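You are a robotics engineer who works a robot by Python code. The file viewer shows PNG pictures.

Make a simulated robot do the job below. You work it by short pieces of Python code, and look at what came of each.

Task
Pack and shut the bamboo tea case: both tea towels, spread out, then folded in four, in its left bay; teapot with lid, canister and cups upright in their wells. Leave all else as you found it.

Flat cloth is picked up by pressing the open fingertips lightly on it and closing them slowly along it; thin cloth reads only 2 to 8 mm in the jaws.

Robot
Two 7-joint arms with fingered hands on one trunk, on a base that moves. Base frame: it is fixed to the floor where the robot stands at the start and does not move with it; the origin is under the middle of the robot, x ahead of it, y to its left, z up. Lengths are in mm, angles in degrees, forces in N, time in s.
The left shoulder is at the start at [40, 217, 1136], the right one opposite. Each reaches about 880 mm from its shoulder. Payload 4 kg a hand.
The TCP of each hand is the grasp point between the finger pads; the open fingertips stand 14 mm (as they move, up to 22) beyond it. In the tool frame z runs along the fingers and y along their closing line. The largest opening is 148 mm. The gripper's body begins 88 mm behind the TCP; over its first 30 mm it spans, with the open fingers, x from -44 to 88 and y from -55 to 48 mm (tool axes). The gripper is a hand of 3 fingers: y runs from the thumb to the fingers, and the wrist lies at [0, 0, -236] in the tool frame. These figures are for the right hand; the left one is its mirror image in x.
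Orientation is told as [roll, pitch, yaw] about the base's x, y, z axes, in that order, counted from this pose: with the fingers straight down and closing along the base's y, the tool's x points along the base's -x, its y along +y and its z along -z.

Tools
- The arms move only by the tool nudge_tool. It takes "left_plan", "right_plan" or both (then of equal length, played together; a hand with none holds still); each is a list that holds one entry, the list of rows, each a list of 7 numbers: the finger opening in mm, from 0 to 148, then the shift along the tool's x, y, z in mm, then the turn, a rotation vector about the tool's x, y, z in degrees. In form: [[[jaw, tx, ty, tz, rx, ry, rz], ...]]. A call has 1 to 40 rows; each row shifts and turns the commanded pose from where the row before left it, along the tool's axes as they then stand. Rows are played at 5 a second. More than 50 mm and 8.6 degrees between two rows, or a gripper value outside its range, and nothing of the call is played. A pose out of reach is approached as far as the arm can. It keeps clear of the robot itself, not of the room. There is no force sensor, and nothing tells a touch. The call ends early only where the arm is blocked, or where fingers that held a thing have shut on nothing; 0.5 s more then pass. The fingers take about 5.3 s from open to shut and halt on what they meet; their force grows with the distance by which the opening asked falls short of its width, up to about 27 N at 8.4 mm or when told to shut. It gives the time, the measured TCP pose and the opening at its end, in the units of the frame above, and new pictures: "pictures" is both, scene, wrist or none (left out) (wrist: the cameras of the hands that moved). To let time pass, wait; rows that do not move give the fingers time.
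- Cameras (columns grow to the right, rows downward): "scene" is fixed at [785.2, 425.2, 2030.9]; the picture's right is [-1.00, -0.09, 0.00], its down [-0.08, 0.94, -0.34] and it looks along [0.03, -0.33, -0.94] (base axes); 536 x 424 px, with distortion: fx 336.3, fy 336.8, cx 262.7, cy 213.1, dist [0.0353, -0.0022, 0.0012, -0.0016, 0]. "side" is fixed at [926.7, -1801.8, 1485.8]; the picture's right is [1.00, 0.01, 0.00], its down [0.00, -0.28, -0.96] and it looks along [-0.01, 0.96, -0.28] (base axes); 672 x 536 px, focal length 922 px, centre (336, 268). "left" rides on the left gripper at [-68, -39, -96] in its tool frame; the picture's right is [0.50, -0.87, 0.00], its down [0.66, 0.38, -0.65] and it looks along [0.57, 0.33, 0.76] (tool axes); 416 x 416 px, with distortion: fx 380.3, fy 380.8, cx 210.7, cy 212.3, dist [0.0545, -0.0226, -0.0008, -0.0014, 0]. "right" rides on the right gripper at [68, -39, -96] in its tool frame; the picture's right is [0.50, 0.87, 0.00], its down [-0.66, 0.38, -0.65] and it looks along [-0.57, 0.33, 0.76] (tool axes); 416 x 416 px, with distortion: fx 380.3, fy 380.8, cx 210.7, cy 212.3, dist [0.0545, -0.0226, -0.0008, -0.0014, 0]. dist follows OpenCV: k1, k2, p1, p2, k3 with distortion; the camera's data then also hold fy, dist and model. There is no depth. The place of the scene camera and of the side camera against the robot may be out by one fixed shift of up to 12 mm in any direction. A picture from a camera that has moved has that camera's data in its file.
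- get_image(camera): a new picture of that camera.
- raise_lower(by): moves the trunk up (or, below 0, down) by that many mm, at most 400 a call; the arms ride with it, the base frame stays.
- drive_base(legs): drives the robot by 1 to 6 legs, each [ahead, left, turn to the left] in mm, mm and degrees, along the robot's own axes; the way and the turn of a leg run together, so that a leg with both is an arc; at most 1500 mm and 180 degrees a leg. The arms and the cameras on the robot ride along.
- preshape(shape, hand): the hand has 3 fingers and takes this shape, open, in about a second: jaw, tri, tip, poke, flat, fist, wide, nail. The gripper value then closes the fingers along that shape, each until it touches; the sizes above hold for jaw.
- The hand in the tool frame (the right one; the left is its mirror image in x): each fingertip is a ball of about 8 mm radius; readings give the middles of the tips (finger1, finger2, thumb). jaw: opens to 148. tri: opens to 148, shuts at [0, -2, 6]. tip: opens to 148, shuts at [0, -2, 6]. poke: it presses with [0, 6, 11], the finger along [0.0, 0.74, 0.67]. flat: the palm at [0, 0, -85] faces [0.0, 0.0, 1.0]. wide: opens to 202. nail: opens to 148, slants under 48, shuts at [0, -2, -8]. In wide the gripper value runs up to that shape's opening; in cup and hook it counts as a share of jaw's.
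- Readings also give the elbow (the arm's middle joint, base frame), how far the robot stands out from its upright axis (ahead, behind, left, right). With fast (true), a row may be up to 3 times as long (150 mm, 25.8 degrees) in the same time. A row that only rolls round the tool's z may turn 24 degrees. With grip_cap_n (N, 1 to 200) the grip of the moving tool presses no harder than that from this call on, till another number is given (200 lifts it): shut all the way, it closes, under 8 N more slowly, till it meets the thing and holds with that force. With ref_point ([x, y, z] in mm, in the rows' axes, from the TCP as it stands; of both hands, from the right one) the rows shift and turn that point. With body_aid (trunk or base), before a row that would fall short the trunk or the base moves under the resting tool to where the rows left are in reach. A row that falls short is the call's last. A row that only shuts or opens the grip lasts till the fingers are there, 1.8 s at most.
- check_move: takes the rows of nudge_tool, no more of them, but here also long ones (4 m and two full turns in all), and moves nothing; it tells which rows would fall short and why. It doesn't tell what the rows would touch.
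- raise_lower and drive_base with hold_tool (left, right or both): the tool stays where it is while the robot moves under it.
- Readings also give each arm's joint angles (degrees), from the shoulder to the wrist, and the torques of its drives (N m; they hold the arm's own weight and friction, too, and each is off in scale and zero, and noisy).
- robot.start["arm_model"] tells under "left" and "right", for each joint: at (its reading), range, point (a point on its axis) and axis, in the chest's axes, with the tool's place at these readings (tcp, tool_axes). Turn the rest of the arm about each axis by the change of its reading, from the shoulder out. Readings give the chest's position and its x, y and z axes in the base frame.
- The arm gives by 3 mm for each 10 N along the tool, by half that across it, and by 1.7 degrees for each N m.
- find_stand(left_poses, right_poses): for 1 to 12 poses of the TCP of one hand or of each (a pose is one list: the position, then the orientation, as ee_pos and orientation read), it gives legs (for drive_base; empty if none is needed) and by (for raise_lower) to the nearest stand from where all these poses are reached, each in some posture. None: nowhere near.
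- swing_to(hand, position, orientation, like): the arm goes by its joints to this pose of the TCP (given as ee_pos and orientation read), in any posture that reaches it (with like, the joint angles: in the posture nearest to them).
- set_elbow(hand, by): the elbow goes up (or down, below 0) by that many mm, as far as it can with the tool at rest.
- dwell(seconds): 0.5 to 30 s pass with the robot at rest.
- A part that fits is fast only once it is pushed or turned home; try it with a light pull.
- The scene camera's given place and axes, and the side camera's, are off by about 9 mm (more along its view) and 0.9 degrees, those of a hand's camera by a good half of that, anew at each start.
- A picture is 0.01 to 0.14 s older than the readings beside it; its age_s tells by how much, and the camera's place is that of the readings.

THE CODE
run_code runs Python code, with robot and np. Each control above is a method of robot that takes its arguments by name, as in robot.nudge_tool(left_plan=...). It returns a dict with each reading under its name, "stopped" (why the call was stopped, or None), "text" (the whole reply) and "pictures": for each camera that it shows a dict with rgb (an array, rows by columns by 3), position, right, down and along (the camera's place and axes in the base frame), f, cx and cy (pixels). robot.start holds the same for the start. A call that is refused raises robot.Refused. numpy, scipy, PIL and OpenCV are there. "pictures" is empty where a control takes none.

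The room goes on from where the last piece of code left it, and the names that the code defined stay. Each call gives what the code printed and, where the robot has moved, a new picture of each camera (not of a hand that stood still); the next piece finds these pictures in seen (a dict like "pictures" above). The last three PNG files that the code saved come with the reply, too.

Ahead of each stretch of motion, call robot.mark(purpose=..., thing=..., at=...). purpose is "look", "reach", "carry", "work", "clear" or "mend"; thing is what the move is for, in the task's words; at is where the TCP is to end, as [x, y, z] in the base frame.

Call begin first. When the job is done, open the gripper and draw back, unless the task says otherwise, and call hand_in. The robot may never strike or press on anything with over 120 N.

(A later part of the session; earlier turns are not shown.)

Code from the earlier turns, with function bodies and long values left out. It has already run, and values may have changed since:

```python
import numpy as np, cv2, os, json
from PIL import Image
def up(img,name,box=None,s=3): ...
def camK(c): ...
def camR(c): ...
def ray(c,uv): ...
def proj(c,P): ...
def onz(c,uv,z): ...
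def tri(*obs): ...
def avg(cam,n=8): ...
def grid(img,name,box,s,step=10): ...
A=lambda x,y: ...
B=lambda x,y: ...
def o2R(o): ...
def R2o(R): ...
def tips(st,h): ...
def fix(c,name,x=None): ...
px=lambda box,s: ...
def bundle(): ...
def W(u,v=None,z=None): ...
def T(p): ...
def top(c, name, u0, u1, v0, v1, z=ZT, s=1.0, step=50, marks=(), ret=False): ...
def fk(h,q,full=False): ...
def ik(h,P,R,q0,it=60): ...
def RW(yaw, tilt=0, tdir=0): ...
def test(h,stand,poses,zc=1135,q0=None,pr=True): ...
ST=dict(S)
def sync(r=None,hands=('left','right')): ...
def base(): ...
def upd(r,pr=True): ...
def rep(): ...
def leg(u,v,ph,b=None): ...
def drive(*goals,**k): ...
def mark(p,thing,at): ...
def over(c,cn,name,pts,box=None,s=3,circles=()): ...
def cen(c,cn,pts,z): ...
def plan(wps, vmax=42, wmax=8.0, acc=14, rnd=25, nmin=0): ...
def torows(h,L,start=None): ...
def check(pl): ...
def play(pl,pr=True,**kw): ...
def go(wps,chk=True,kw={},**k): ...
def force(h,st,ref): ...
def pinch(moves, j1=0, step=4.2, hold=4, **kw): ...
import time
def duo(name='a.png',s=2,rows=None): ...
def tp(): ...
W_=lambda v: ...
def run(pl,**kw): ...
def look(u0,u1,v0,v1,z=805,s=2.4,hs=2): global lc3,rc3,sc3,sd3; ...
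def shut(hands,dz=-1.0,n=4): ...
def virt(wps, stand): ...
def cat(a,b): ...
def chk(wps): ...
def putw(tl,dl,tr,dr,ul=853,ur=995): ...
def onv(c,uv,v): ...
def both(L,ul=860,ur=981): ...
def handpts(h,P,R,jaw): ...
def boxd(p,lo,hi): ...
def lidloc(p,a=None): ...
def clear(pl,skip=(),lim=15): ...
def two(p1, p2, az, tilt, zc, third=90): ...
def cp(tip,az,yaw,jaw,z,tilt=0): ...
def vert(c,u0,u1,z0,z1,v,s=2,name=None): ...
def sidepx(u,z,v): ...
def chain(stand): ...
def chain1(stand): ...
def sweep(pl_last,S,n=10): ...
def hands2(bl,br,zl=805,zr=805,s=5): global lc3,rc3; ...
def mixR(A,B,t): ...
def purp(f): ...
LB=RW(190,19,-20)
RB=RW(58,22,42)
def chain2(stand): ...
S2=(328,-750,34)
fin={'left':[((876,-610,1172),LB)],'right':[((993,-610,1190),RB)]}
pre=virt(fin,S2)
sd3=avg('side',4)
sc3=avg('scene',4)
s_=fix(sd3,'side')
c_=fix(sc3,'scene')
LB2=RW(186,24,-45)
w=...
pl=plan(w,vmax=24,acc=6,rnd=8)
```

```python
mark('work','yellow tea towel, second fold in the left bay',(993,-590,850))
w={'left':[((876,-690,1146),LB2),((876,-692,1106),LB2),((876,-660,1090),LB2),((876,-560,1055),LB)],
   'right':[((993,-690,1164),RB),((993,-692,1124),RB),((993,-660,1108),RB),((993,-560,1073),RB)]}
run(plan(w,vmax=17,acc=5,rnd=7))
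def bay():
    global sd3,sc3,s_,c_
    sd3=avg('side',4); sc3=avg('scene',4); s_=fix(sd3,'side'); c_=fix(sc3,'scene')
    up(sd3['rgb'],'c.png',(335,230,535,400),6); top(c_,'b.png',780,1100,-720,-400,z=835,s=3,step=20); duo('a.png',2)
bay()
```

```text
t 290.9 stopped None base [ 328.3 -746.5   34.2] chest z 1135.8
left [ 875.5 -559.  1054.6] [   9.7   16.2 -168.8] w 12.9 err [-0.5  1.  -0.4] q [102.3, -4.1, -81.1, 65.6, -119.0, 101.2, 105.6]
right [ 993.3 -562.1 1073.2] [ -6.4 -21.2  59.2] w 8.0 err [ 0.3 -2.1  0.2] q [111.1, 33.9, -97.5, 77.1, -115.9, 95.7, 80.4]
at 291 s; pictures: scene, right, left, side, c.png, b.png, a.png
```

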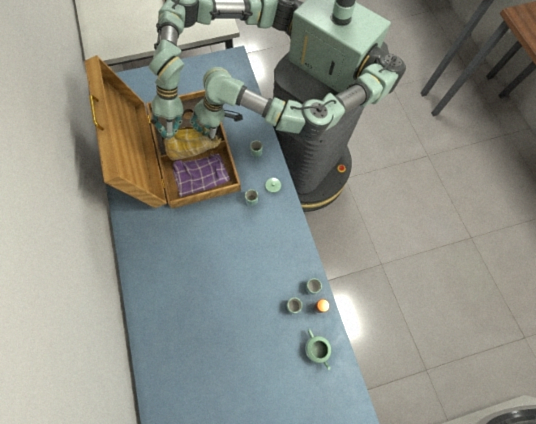

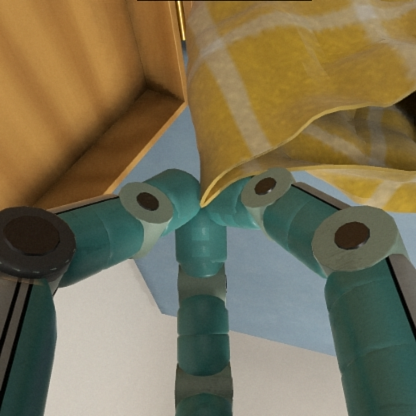

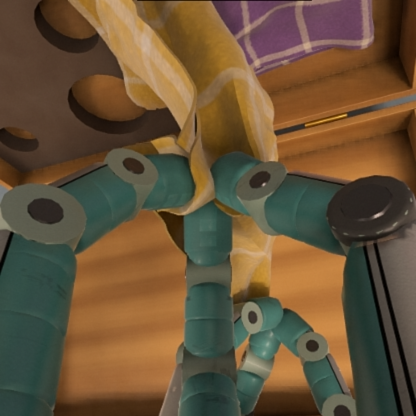

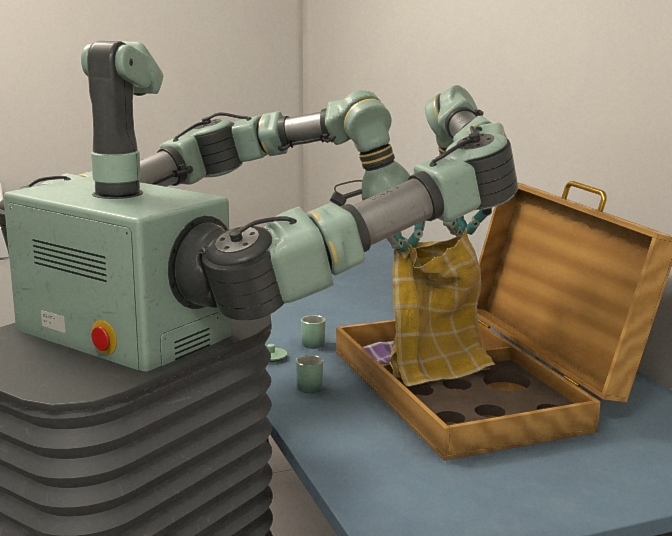

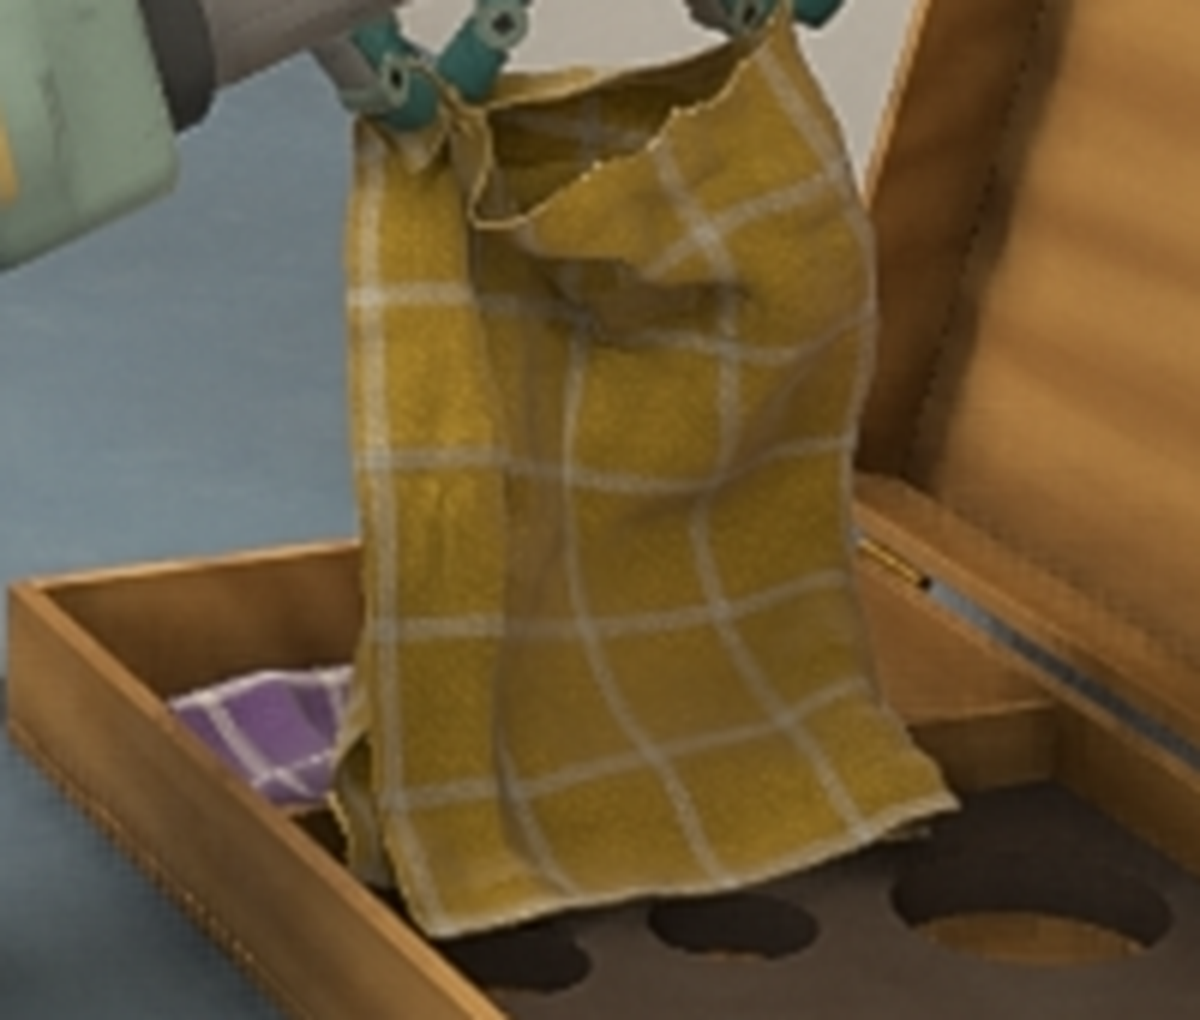

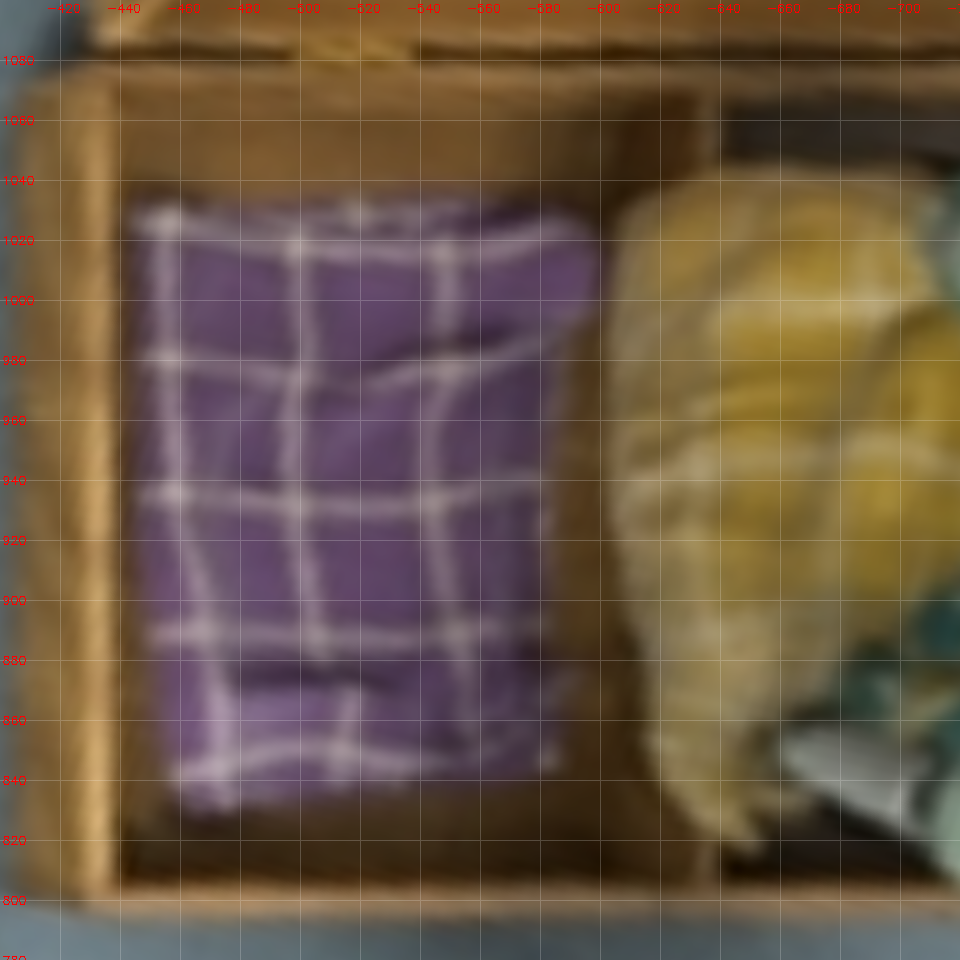

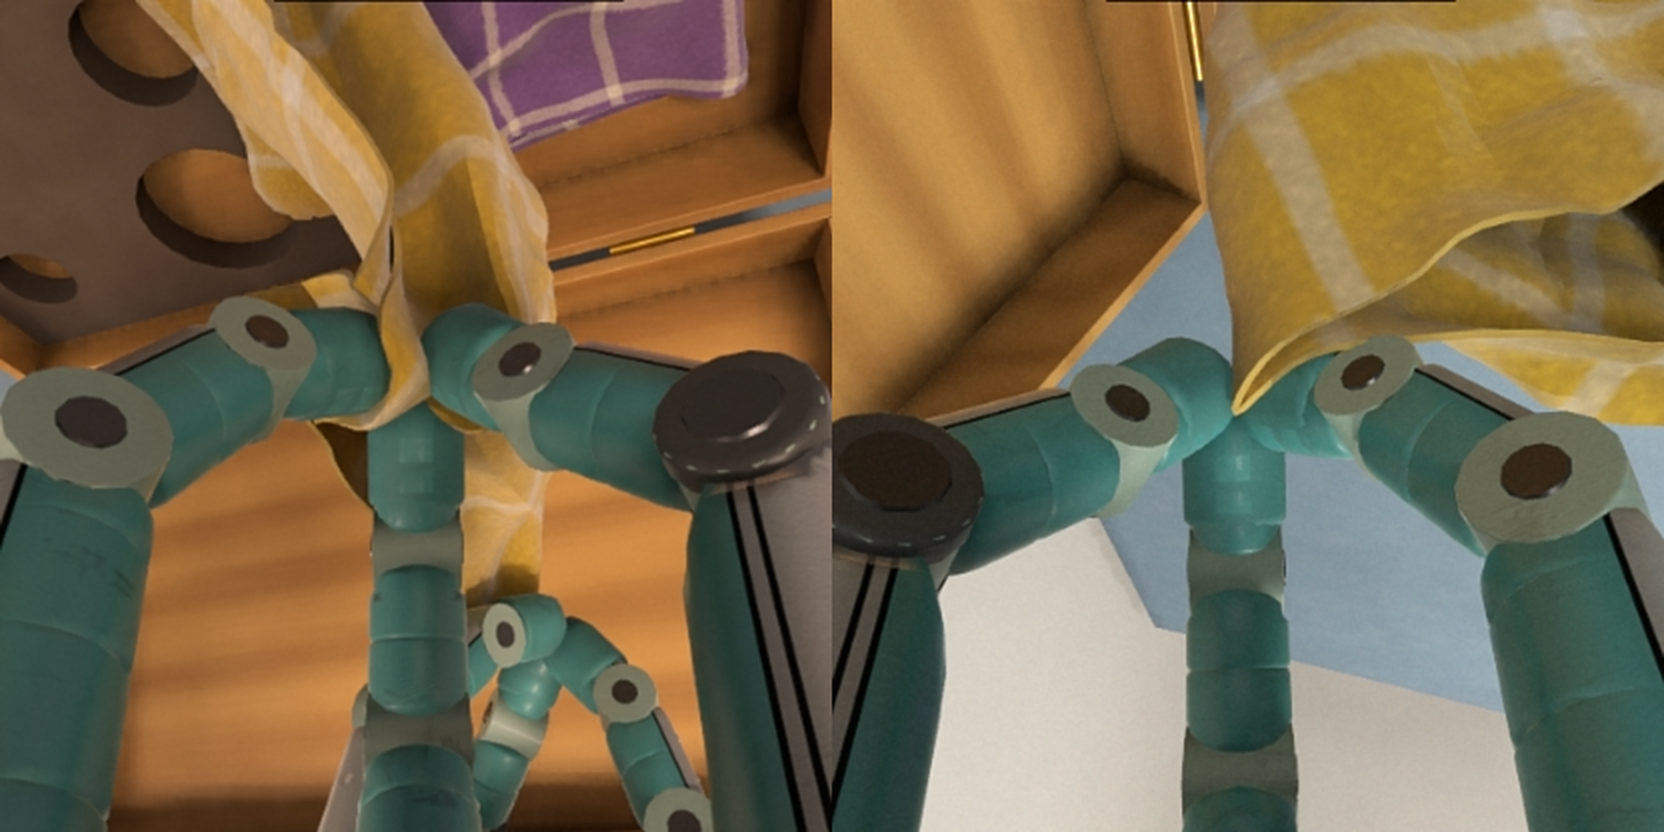

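```python
w={'left':[((877,-520,1022),LB),((879,-484,1002),LB)],'right':[((994,-520,1038),RB),((996,-484,1016),RB)]}
run(plan(w,vmax=17,acc=5,rnd=7)); bay()
```

```text
t 293.4 stopped None base [ 328.3 -746.5   34.2] chest z 1135.8
left [ 877.7 -483.2 1001.7] [   9.7   16.2 -168.8] w 12.9 err [-1.3  0.8 -0.3] q [96.5, 3.2, -83.0, 66.4, -119.6, 96.6, 100.3]
right [ 996.4 -485.8 1016.6] [ -6.4 -21.2  59.2] w 8.0 err [ 0.4 -1.8  0.6] q [103.5, 23.0, -96.9, 65.4, -117.4, 89.8, 82.7]
at 293 s; pictures: scene, right, left, side, c.png, b.png, a.png
```

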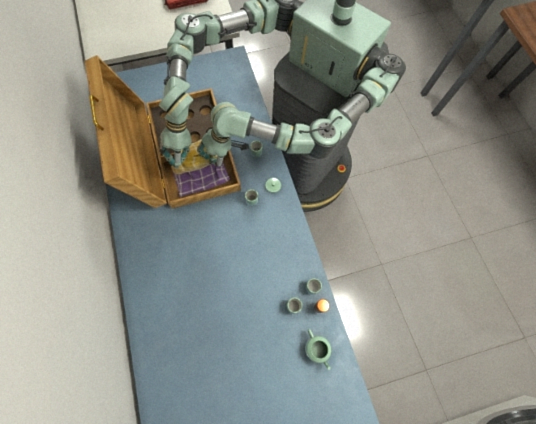

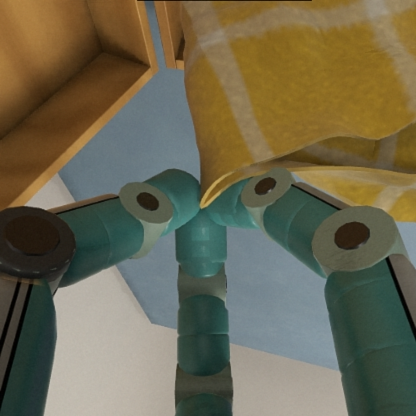

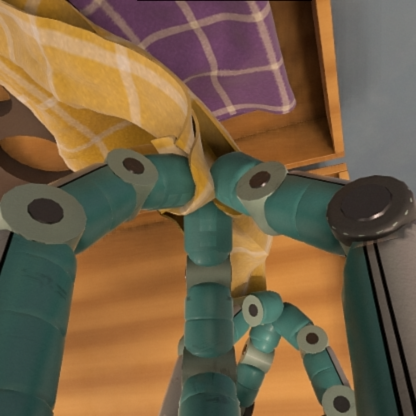

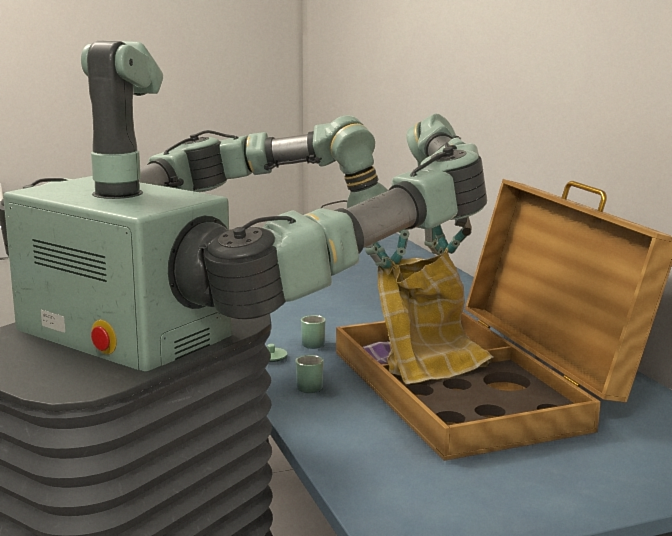

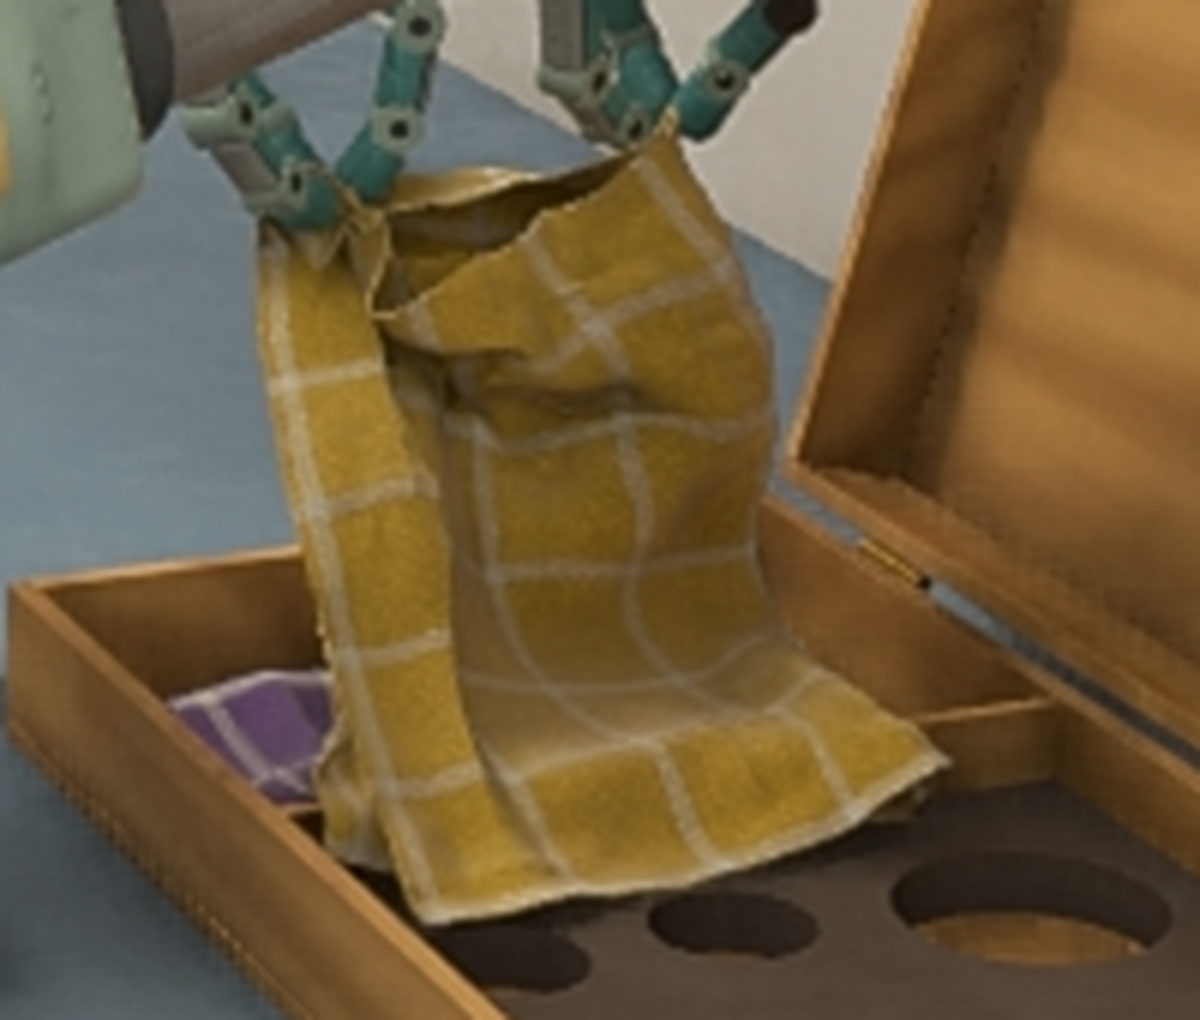

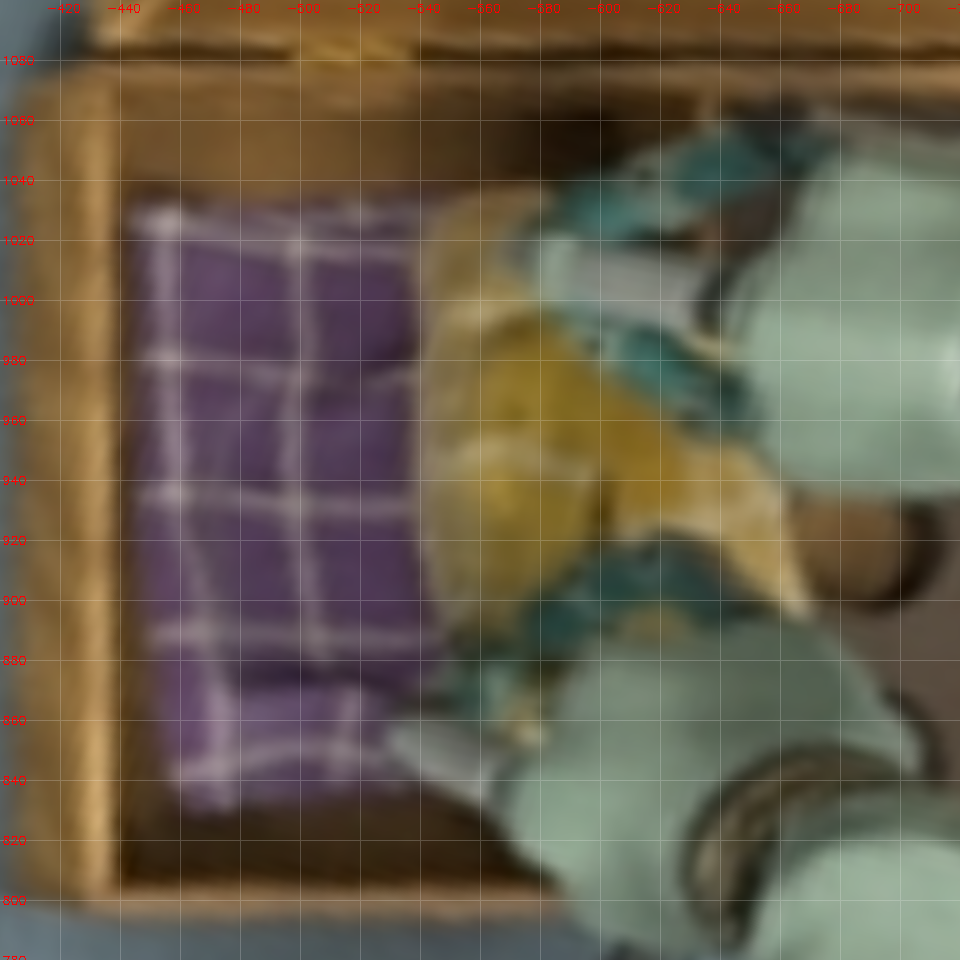

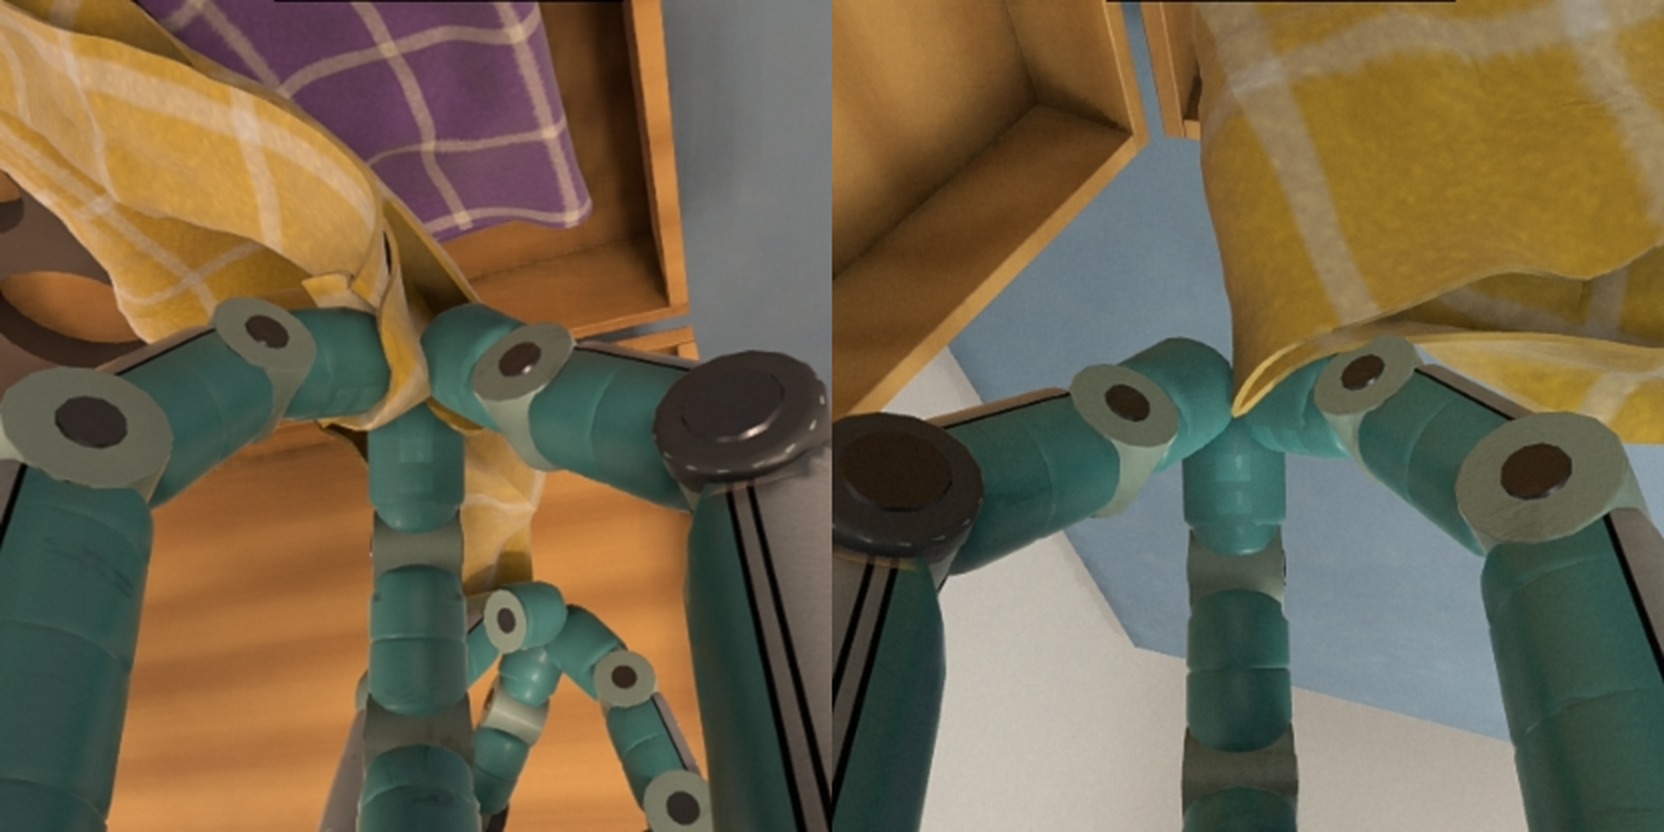

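```python
w={'left':[((880,-445,965),LB),((881,-408,935),LB)],'right':[((997,-443,977),RB),((998,-404,945),RW(58,24,48))]}
run(plan(w,vmax=15,acc=5,rnd=7)); bay()
```

```text
t 296.5 stopped None base [ 328.3 -746.5   34.2] chest z 1135.8
left [ 879.7 -406.6  934.9] [   9.8   16.2 -168.8] w 12.9 err [-1.3  1.4 -0.1] q [90.0, 8.3, -84.3, 61.7, -119.4, 90.6, 92.1]
right [ 998.5 -406.2  945.3] [ -4.7 -23.7  59. ] w 8.0 err [ 0.5 -2.2  0.3] q [94.3, 10.7, -94.5, 47.2, -117.3, 80.2, 81.4]
at 297 s; pictures: scene, right, left, side, c.png, b.png, a.png
```

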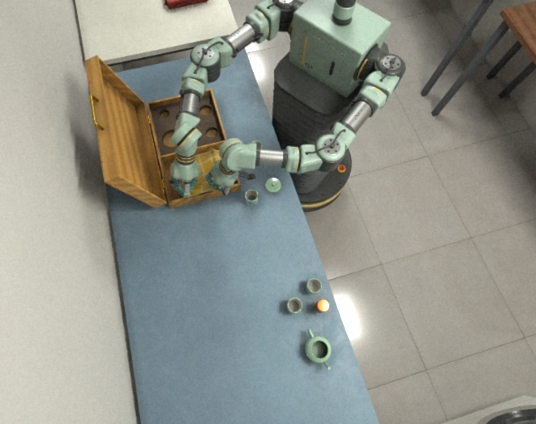

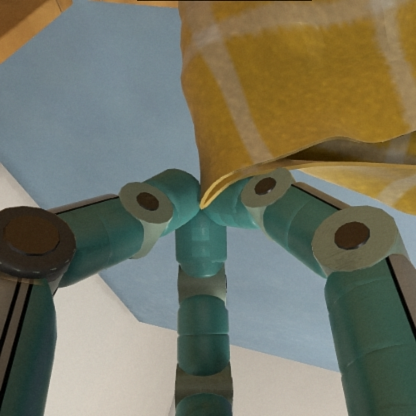

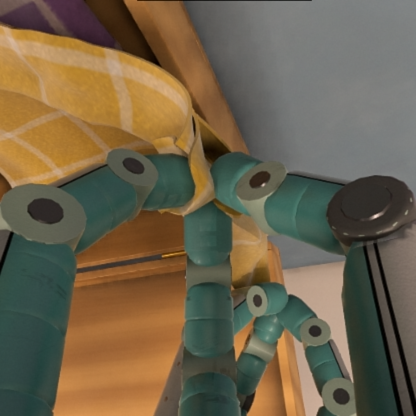

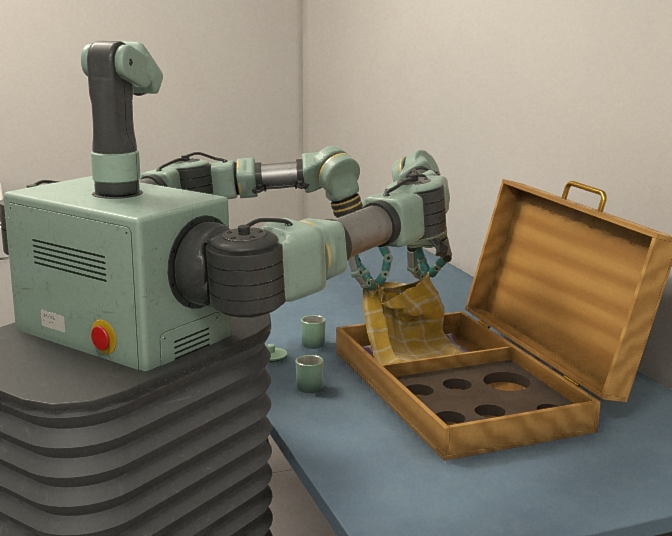

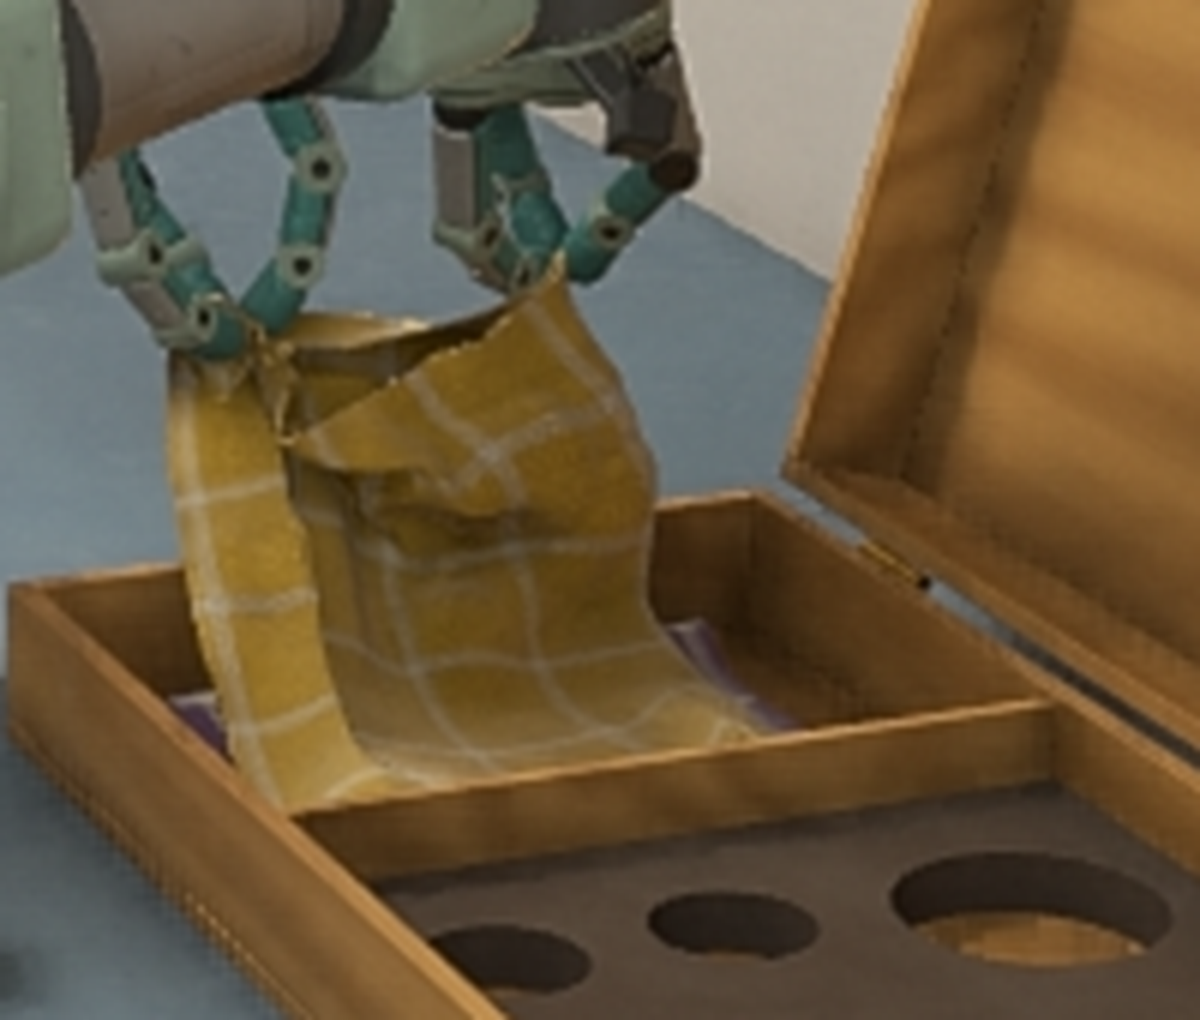

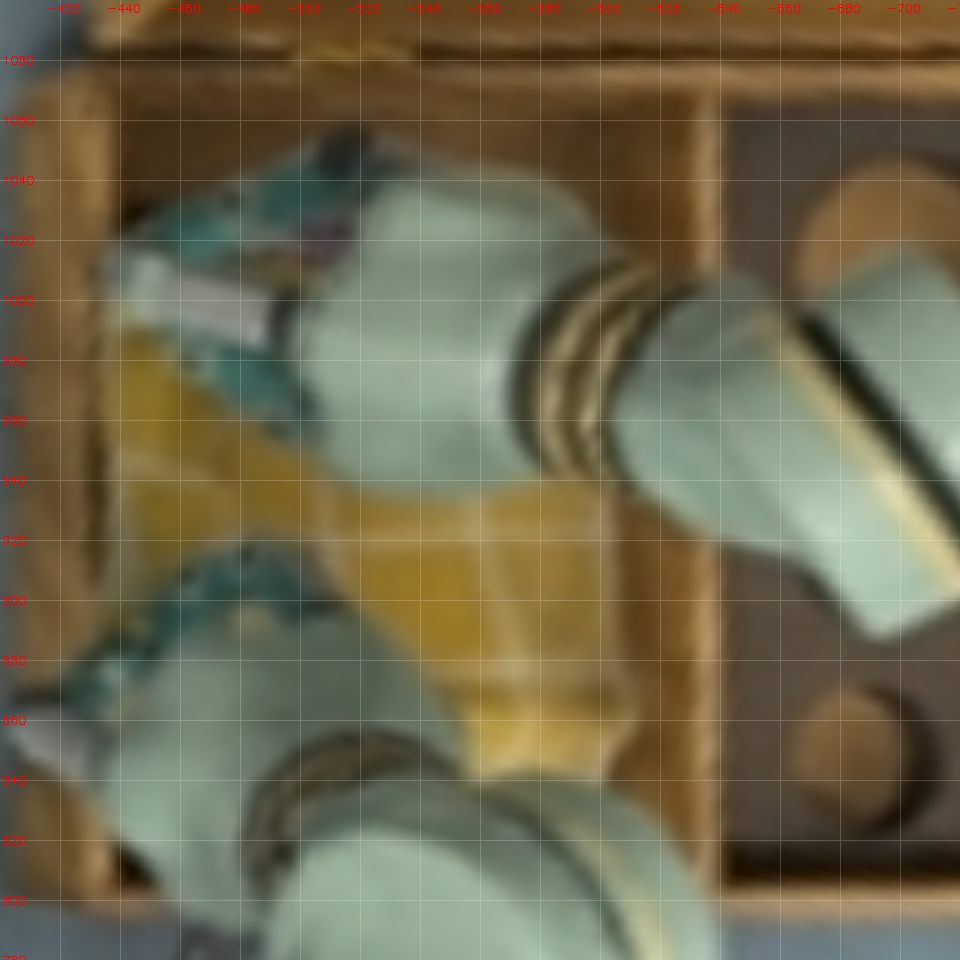

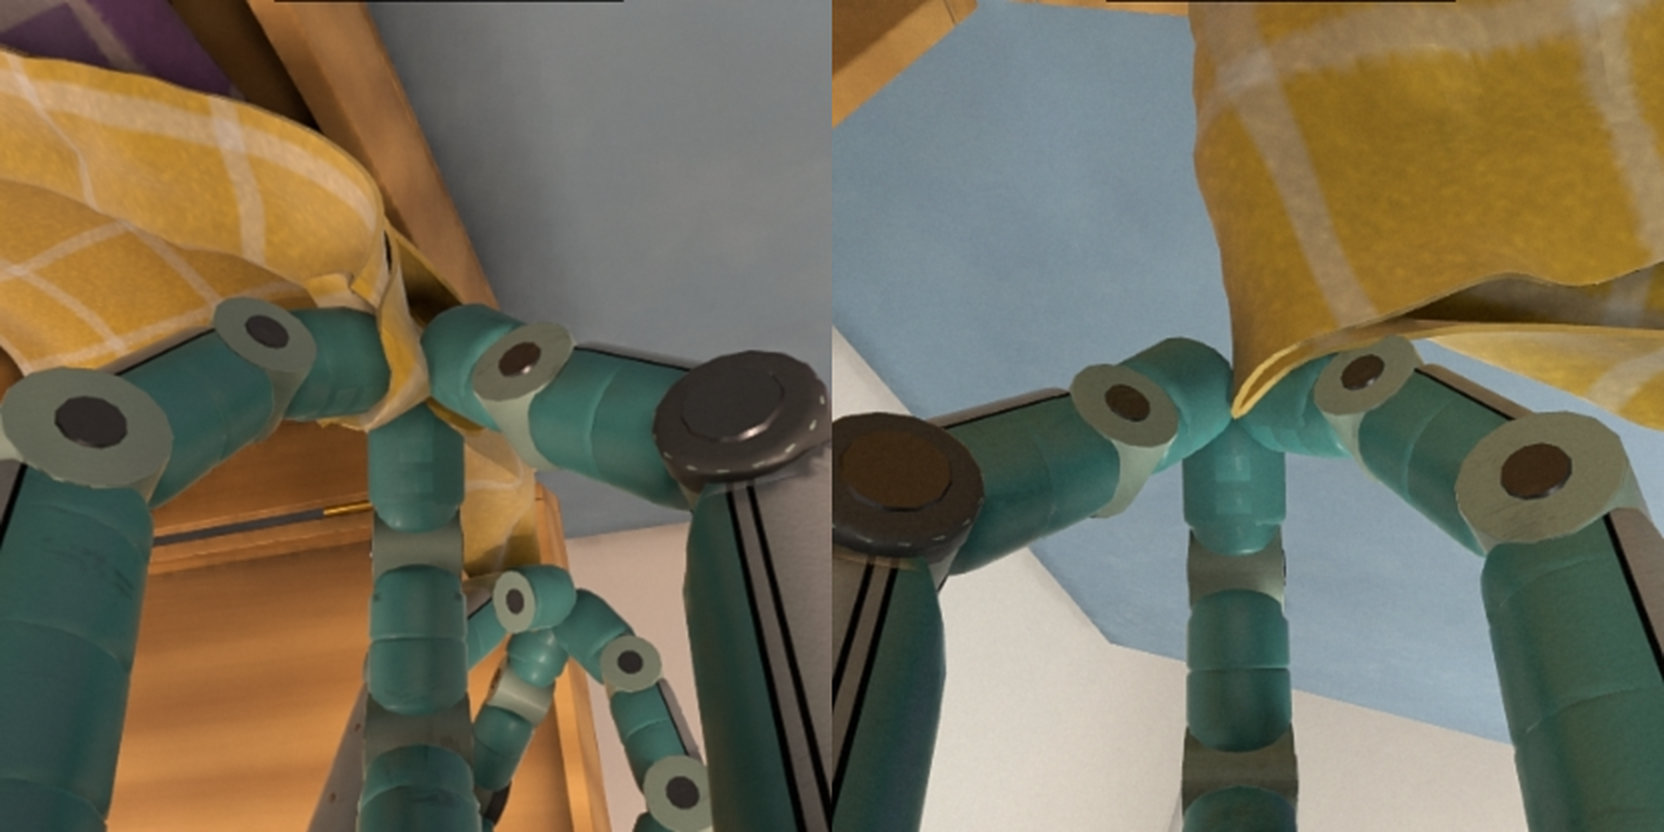

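```python
LF=RW(192,16,-28); RF=RW(52,12,25)
w={'left':[((880,-460,944),LB),((878,-525,922),LB),((875,-568,888),LF),((873,-581,864),LF)],
   'right':[((998,-462,956),RB),((997,-532,932),RB),((996,-580,893),RF),((996,-594,866),RF)]}
pl=plan(w,vmax=20,acc=6,rnd=8); print(clear(pl,lim=25))
run(pl); bay()
mk=[(p[0],p[1],8) for h in('left','right') for p in T(tips(ST,h))]
lc3=avg('left',2); rc3=avg('right',2)
A_=top(fix(lc3,'left'),None,810,1060,-650,-450,z=832,s=3.6,step=20,marks=mk); B_=top(fix(rc3,'right'),None,810,1060,-650,-450,z=832,s=3.6,step=20,marks=mk)
Image.fromarray(np.hstack([A_,B_])).save('b.png')
```

```text
{('left', 'div'): (22.2, 13), ('right', 'div'): (14.1, 13)}
t 300.5 stopped None base [ 328.3 -746.5   34.2] chest z 1135.0
left [ 872.6 -579.4  864.2] [  10.4   12.3 -167. ] w 12.9 err [-0.4  1.6  0.2] q [82.5, -5.6, -85.9, 67.8, -128.9, 90.2, 114.7]
right [ 997.  -595.7  866.8] [ -5.4 -10.4  52.4] w 6.3 err [ 1.  -1.7  0.8] q [92.5, 34.2, -101.4, 75.9, -120.6, 87.2, 89.8]
at 301 s; pictures: scene, right, left, side, c.png, a.png, b.png
```

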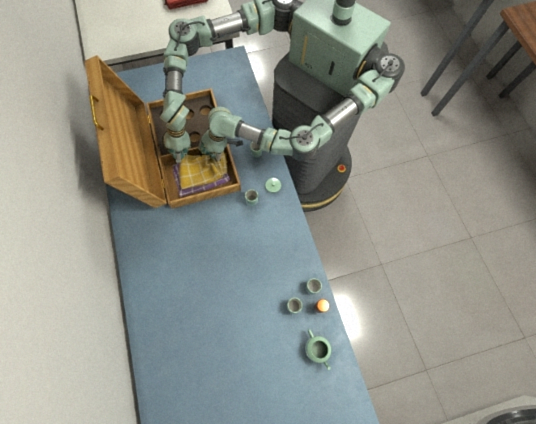

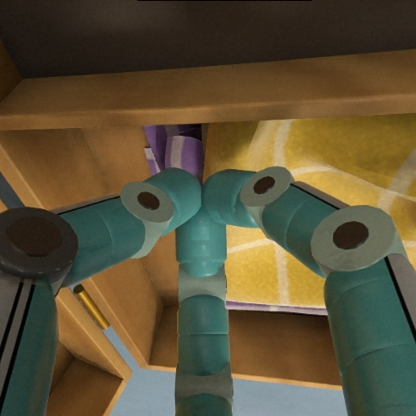

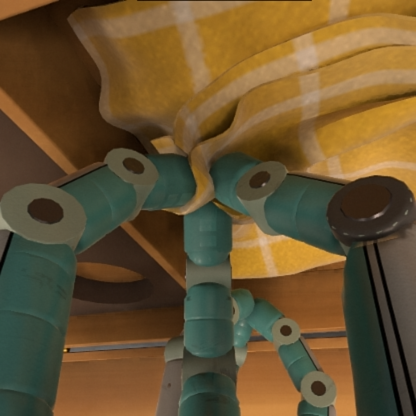

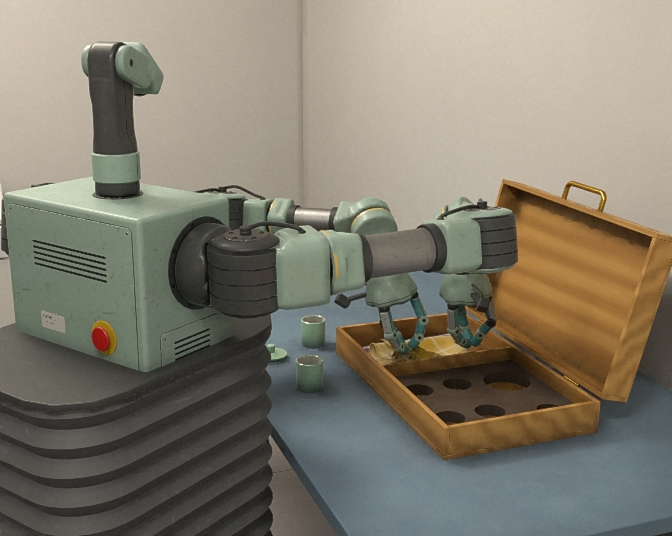

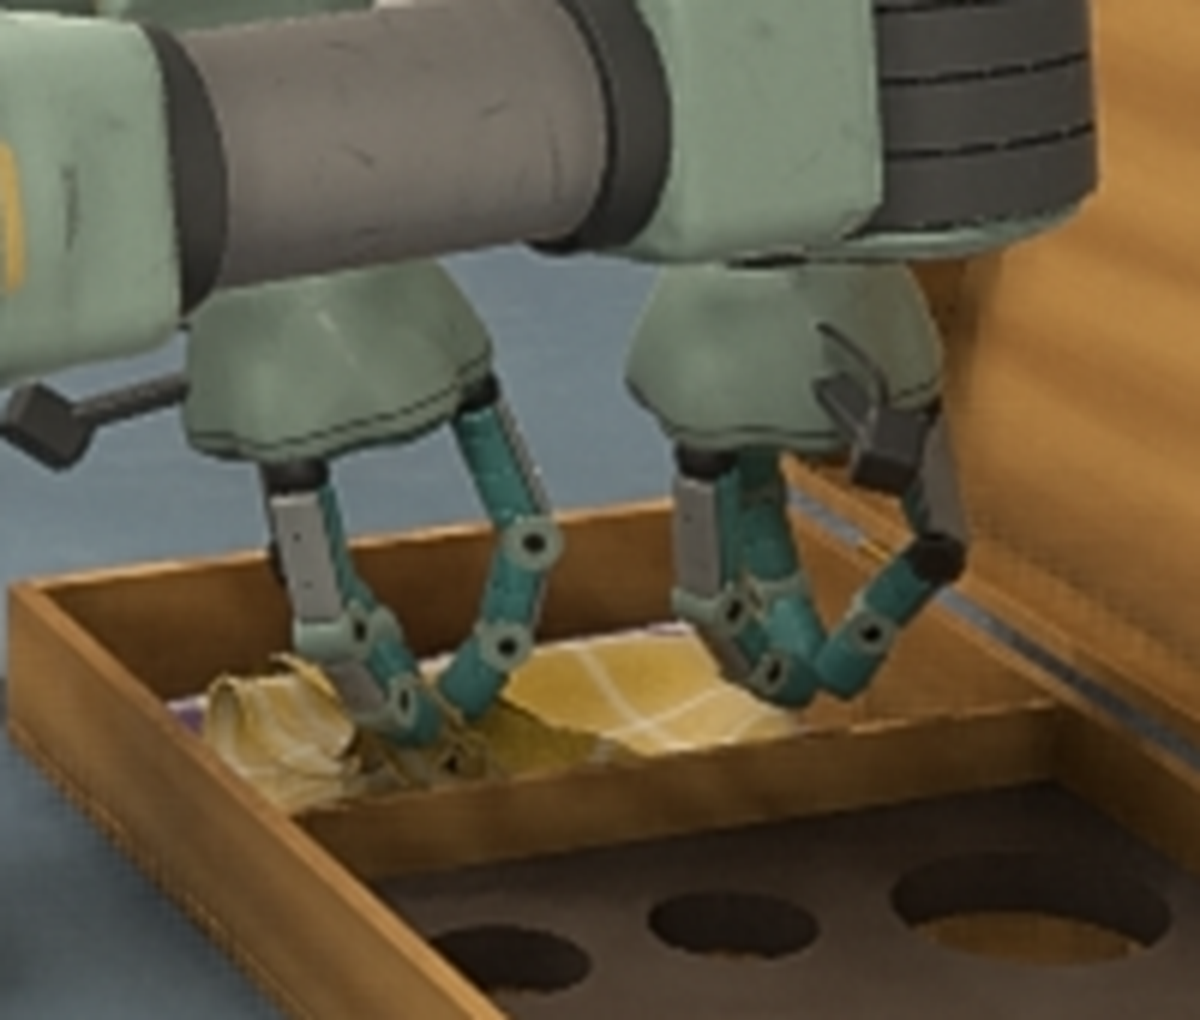

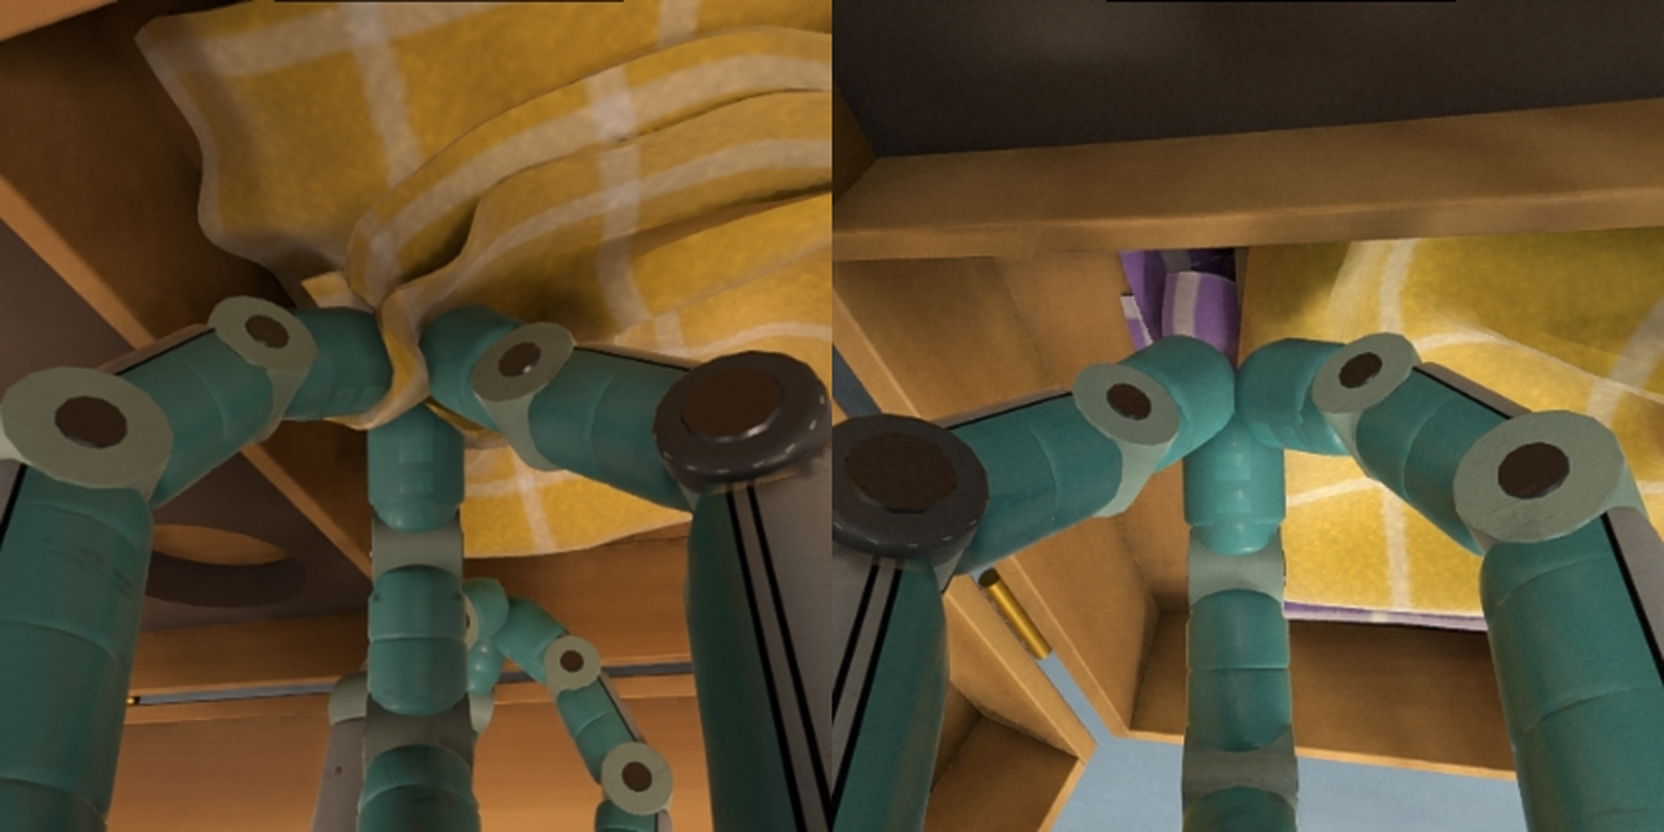

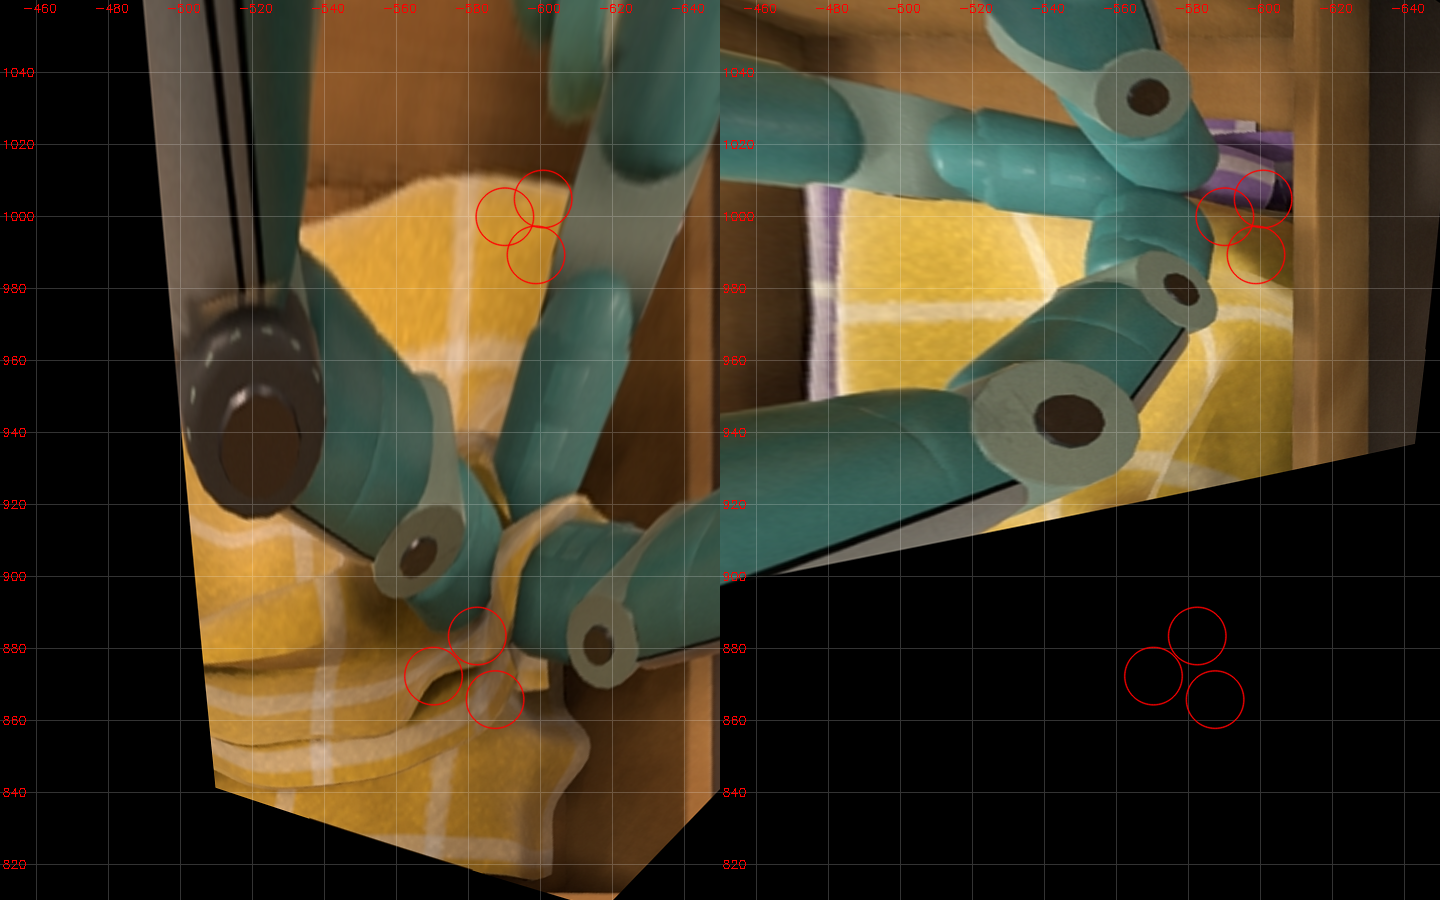

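```python
sc3=avg('scene',8); c_=fix(sc3,'scene'); top(c_,'b.png',780,1100,-660,-400,z=835,s=3.6,step=20)
```

```text
at 301 s; pictures: b.png
```

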